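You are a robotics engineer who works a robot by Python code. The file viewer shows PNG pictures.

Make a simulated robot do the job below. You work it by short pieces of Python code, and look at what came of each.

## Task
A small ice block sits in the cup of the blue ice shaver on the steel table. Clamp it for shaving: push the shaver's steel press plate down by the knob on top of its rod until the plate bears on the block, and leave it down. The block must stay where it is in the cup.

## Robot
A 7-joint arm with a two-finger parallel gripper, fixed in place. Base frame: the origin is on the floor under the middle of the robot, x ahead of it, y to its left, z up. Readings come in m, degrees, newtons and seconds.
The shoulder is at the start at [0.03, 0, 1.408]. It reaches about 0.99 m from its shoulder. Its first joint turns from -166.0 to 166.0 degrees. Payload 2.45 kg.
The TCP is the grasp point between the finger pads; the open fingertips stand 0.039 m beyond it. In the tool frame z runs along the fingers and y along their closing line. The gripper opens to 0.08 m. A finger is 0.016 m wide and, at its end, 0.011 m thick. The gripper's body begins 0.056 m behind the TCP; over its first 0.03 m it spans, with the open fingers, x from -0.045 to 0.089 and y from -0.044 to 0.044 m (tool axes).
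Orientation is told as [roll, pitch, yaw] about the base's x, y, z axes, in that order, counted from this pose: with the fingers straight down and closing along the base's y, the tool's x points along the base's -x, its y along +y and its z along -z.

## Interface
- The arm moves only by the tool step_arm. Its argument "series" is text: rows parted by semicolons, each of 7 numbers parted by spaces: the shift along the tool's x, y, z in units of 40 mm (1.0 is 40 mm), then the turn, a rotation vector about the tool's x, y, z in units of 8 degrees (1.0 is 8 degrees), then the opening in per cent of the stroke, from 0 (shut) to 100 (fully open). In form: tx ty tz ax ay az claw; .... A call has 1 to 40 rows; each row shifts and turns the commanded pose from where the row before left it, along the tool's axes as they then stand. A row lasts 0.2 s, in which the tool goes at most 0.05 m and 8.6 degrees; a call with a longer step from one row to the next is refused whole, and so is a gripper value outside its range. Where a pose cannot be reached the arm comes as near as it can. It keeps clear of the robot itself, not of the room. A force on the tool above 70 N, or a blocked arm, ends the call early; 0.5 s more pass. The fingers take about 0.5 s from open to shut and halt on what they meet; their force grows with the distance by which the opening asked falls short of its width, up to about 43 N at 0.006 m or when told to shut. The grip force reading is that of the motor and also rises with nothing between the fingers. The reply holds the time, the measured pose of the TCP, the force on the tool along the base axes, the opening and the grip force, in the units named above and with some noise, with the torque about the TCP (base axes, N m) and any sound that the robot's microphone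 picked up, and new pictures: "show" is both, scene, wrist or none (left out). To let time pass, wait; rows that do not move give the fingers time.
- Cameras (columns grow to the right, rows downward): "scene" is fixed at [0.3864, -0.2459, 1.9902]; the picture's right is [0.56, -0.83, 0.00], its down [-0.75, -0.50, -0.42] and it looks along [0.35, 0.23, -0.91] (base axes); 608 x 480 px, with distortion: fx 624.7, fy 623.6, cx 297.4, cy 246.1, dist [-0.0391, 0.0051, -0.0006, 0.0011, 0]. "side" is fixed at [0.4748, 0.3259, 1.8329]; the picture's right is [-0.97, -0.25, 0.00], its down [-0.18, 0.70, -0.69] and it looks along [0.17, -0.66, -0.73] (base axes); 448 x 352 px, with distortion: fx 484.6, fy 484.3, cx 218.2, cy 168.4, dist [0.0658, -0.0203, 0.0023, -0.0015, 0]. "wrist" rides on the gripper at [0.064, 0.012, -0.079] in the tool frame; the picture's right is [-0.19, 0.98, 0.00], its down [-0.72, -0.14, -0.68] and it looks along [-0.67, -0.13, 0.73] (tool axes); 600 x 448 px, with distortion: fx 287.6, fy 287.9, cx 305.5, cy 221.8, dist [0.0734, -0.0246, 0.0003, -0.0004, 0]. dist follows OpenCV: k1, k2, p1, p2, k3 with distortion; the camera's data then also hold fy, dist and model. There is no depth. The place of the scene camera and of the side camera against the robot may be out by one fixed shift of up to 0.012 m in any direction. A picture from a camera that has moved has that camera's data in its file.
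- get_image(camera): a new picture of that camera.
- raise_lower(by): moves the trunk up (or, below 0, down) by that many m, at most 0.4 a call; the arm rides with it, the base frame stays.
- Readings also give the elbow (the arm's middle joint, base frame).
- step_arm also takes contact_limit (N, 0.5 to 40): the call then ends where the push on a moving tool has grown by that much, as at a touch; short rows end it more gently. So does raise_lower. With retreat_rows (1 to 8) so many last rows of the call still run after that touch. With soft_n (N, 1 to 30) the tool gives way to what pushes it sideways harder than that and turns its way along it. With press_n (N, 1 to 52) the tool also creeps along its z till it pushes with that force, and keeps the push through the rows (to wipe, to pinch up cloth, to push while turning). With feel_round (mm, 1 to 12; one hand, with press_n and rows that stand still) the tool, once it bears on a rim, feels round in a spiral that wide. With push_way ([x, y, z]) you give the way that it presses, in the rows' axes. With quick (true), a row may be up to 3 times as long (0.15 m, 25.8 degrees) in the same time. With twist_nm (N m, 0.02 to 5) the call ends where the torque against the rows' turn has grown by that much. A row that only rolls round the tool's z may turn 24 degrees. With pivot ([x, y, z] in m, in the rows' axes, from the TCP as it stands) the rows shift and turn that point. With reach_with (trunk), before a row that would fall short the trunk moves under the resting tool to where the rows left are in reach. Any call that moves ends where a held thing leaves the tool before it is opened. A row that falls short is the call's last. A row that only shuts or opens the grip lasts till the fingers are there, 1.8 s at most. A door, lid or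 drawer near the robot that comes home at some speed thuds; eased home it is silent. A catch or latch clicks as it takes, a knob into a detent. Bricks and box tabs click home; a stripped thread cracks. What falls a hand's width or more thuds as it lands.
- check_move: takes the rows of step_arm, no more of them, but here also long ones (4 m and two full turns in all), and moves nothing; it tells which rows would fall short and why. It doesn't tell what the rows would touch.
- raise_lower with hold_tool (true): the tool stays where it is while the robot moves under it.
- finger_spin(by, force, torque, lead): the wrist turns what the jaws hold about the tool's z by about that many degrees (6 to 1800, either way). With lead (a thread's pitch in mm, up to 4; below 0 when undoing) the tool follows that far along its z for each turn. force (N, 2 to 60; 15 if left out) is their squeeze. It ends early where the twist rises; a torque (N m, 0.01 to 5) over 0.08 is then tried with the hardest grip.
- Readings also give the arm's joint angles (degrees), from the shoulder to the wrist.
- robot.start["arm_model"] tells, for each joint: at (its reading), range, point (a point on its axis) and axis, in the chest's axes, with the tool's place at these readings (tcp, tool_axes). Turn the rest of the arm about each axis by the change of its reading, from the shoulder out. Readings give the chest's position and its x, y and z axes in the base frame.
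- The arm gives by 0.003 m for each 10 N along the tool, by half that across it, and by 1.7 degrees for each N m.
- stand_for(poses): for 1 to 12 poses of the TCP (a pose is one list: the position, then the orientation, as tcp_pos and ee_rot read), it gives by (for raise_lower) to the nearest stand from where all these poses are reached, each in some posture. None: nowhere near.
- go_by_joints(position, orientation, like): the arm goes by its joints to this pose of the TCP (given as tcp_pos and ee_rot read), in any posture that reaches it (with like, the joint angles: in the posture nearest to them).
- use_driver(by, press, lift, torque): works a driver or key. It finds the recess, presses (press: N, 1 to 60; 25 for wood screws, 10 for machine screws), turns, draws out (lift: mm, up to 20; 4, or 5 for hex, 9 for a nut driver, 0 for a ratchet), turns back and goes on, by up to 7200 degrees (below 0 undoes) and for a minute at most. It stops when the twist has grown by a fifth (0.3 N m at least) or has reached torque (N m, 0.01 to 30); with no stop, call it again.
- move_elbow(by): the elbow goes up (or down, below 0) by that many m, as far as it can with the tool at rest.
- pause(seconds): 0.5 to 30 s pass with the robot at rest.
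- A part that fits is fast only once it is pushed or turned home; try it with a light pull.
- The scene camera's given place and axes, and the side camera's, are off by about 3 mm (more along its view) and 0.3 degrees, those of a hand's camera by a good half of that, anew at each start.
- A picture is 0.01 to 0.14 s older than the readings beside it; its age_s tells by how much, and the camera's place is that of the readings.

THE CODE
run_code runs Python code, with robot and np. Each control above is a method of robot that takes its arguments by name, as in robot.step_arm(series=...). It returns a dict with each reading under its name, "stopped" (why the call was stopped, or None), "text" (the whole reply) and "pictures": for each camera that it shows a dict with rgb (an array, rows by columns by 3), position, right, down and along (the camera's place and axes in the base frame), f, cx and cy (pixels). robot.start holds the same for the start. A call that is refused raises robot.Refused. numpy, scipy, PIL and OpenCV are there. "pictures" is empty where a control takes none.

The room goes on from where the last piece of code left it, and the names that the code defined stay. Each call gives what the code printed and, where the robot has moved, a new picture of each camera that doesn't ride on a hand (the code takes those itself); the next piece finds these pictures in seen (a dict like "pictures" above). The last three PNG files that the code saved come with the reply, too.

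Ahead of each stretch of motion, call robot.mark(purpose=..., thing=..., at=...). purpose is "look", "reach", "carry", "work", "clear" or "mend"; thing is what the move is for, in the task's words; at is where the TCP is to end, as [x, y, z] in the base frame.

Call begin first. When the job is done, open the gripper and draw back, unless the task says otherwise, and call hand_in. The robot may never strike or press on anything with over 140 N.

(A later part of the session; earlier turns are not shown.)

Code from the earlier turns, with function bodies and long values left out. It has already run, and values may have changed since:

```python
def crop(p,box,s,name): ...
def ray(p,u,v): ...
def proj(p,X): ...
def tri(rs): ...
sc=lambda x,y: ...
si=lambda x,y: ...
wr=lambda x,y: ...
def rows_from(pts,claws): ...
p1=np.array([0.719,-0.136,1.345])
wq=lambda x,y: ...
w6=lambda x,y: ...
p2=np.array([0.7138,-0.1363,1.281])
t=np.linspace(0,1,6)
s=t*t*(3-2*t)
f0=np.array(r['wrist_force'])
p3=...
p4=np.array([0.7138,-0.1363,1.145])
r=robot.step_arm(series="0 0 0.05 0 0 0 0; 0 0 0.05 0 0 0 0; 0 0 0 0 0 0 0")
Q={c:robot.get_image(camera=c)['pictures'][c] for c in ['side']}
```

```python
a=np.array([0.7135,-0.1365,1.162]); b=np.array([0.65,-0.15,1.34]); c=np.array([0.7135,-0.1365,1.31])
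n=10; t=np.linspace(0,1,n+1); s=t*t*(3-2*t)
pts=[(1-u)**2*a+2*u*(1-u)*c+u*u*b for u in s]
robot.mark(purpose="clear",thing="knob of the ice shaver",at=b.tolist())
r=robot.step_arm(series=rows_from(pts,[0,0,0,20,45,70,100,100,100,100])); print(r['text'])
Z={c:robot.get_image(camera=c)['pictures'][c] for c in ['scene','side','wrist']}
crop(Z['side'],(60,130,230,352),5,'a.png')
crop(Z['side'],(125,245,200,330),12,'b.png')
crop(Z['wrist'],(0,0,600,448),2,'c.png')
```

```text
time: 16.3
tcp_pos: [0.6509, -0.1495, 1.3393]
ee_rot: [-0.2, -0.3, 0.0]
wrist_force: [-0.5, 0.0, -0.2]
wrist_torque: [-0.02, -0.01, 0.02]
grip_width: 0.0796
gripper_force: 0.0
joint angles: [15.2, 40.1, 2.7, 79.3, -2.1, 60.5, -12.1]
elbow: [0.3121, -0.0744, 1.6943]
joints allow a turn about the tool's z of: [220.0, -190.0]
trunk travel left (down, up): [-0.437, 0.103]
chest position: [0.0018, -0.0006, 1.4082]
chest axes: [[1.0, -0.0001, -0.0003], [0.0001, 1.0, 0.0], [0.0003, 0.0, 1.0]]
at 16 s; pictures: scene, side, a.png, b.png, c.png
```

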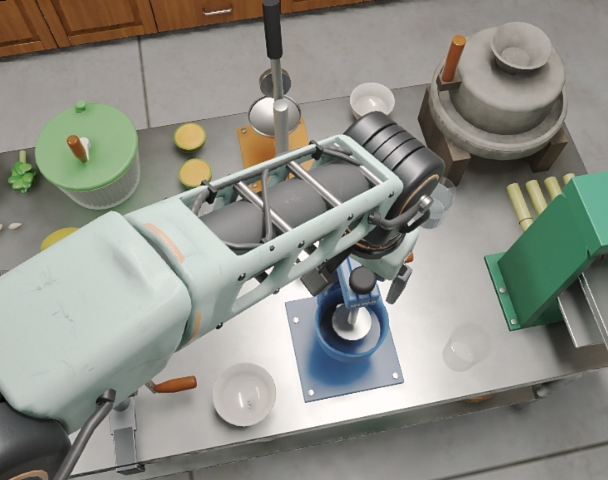

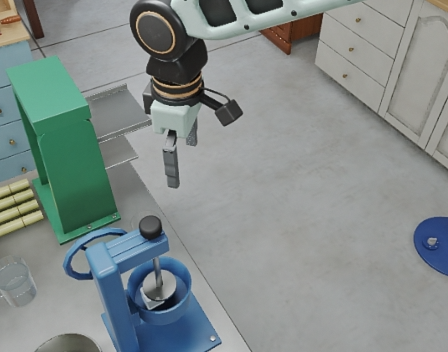

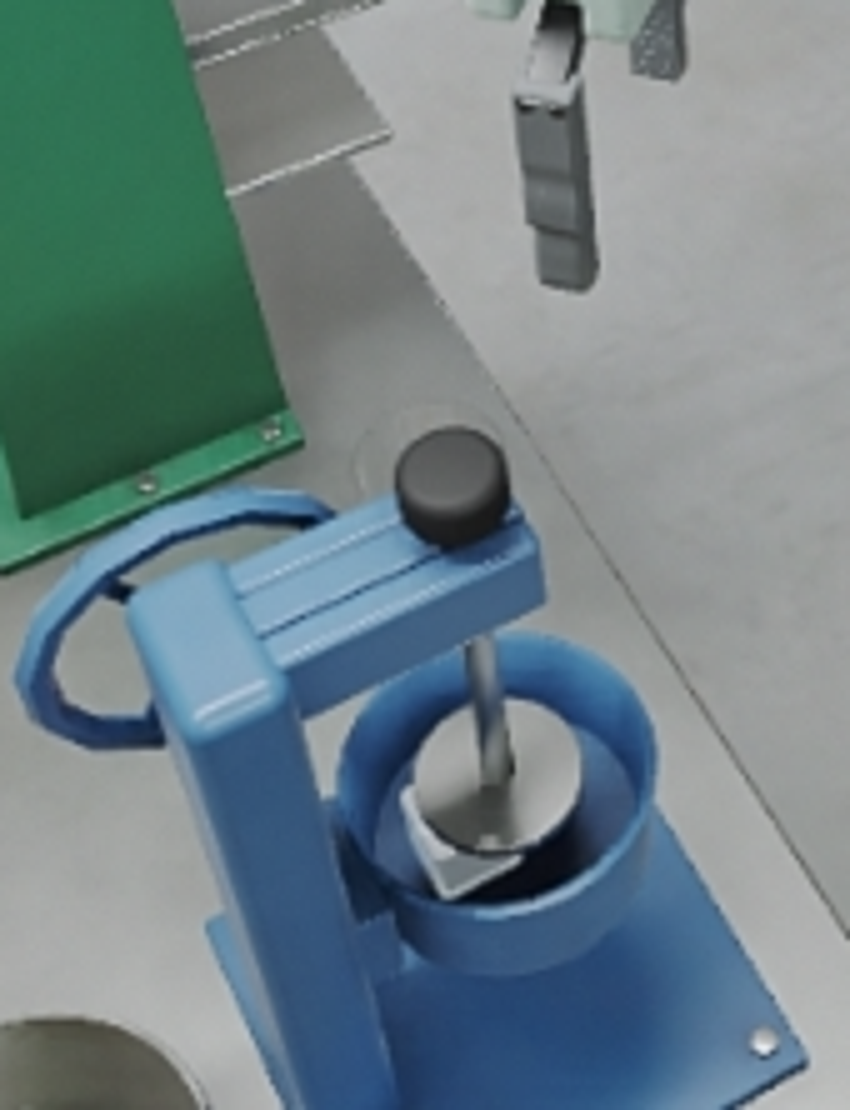

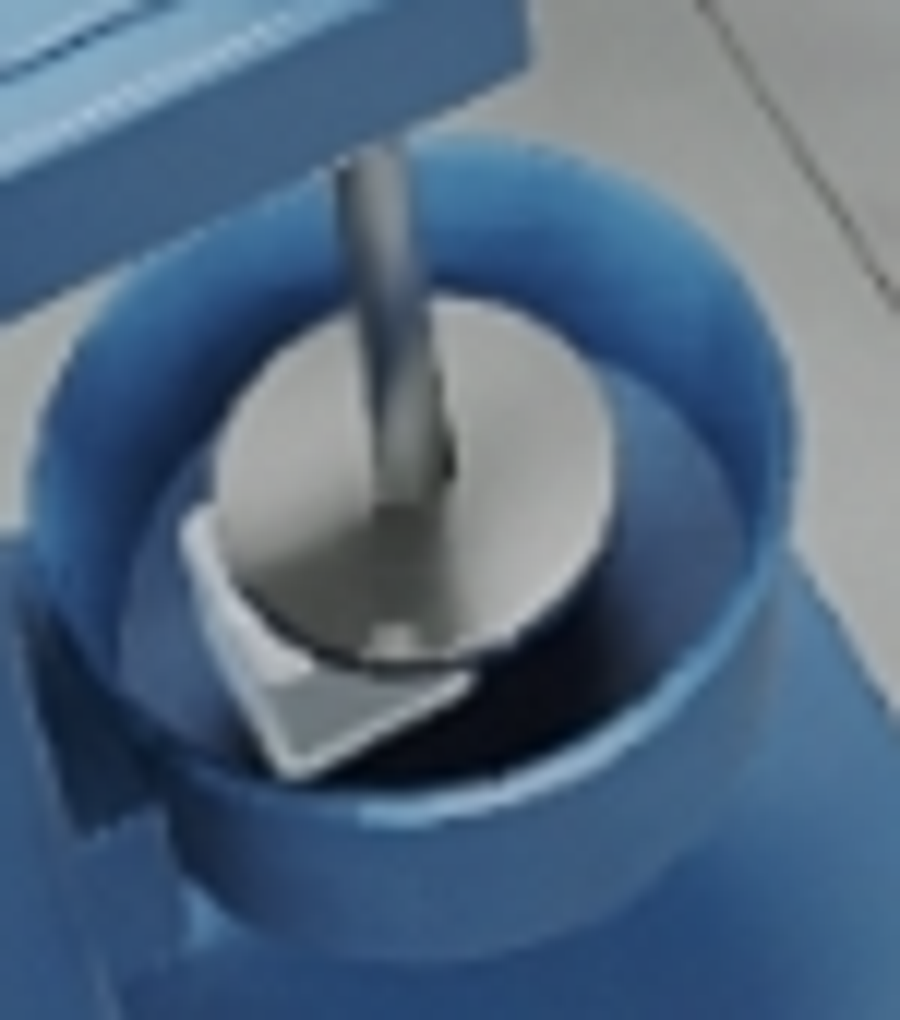

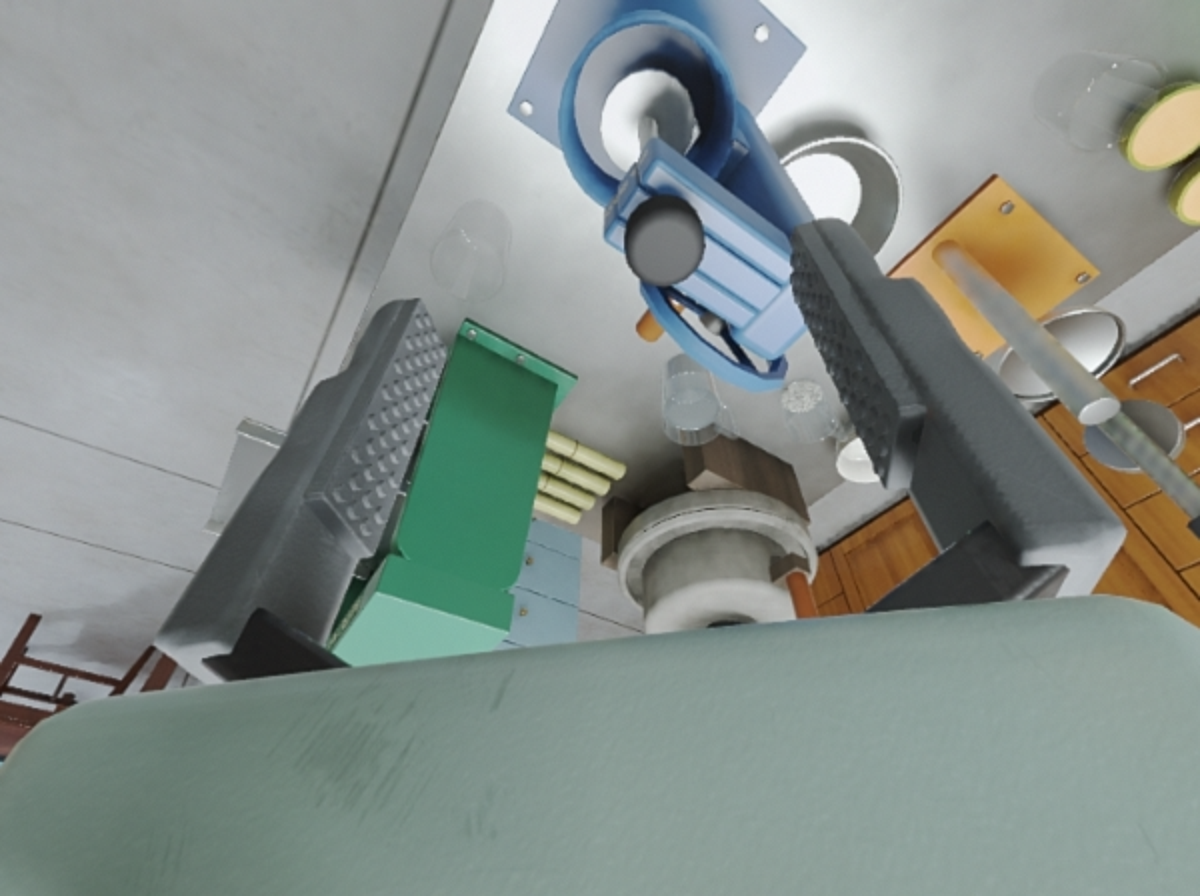

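Request:
hand_in()

```text
Handed in.
```

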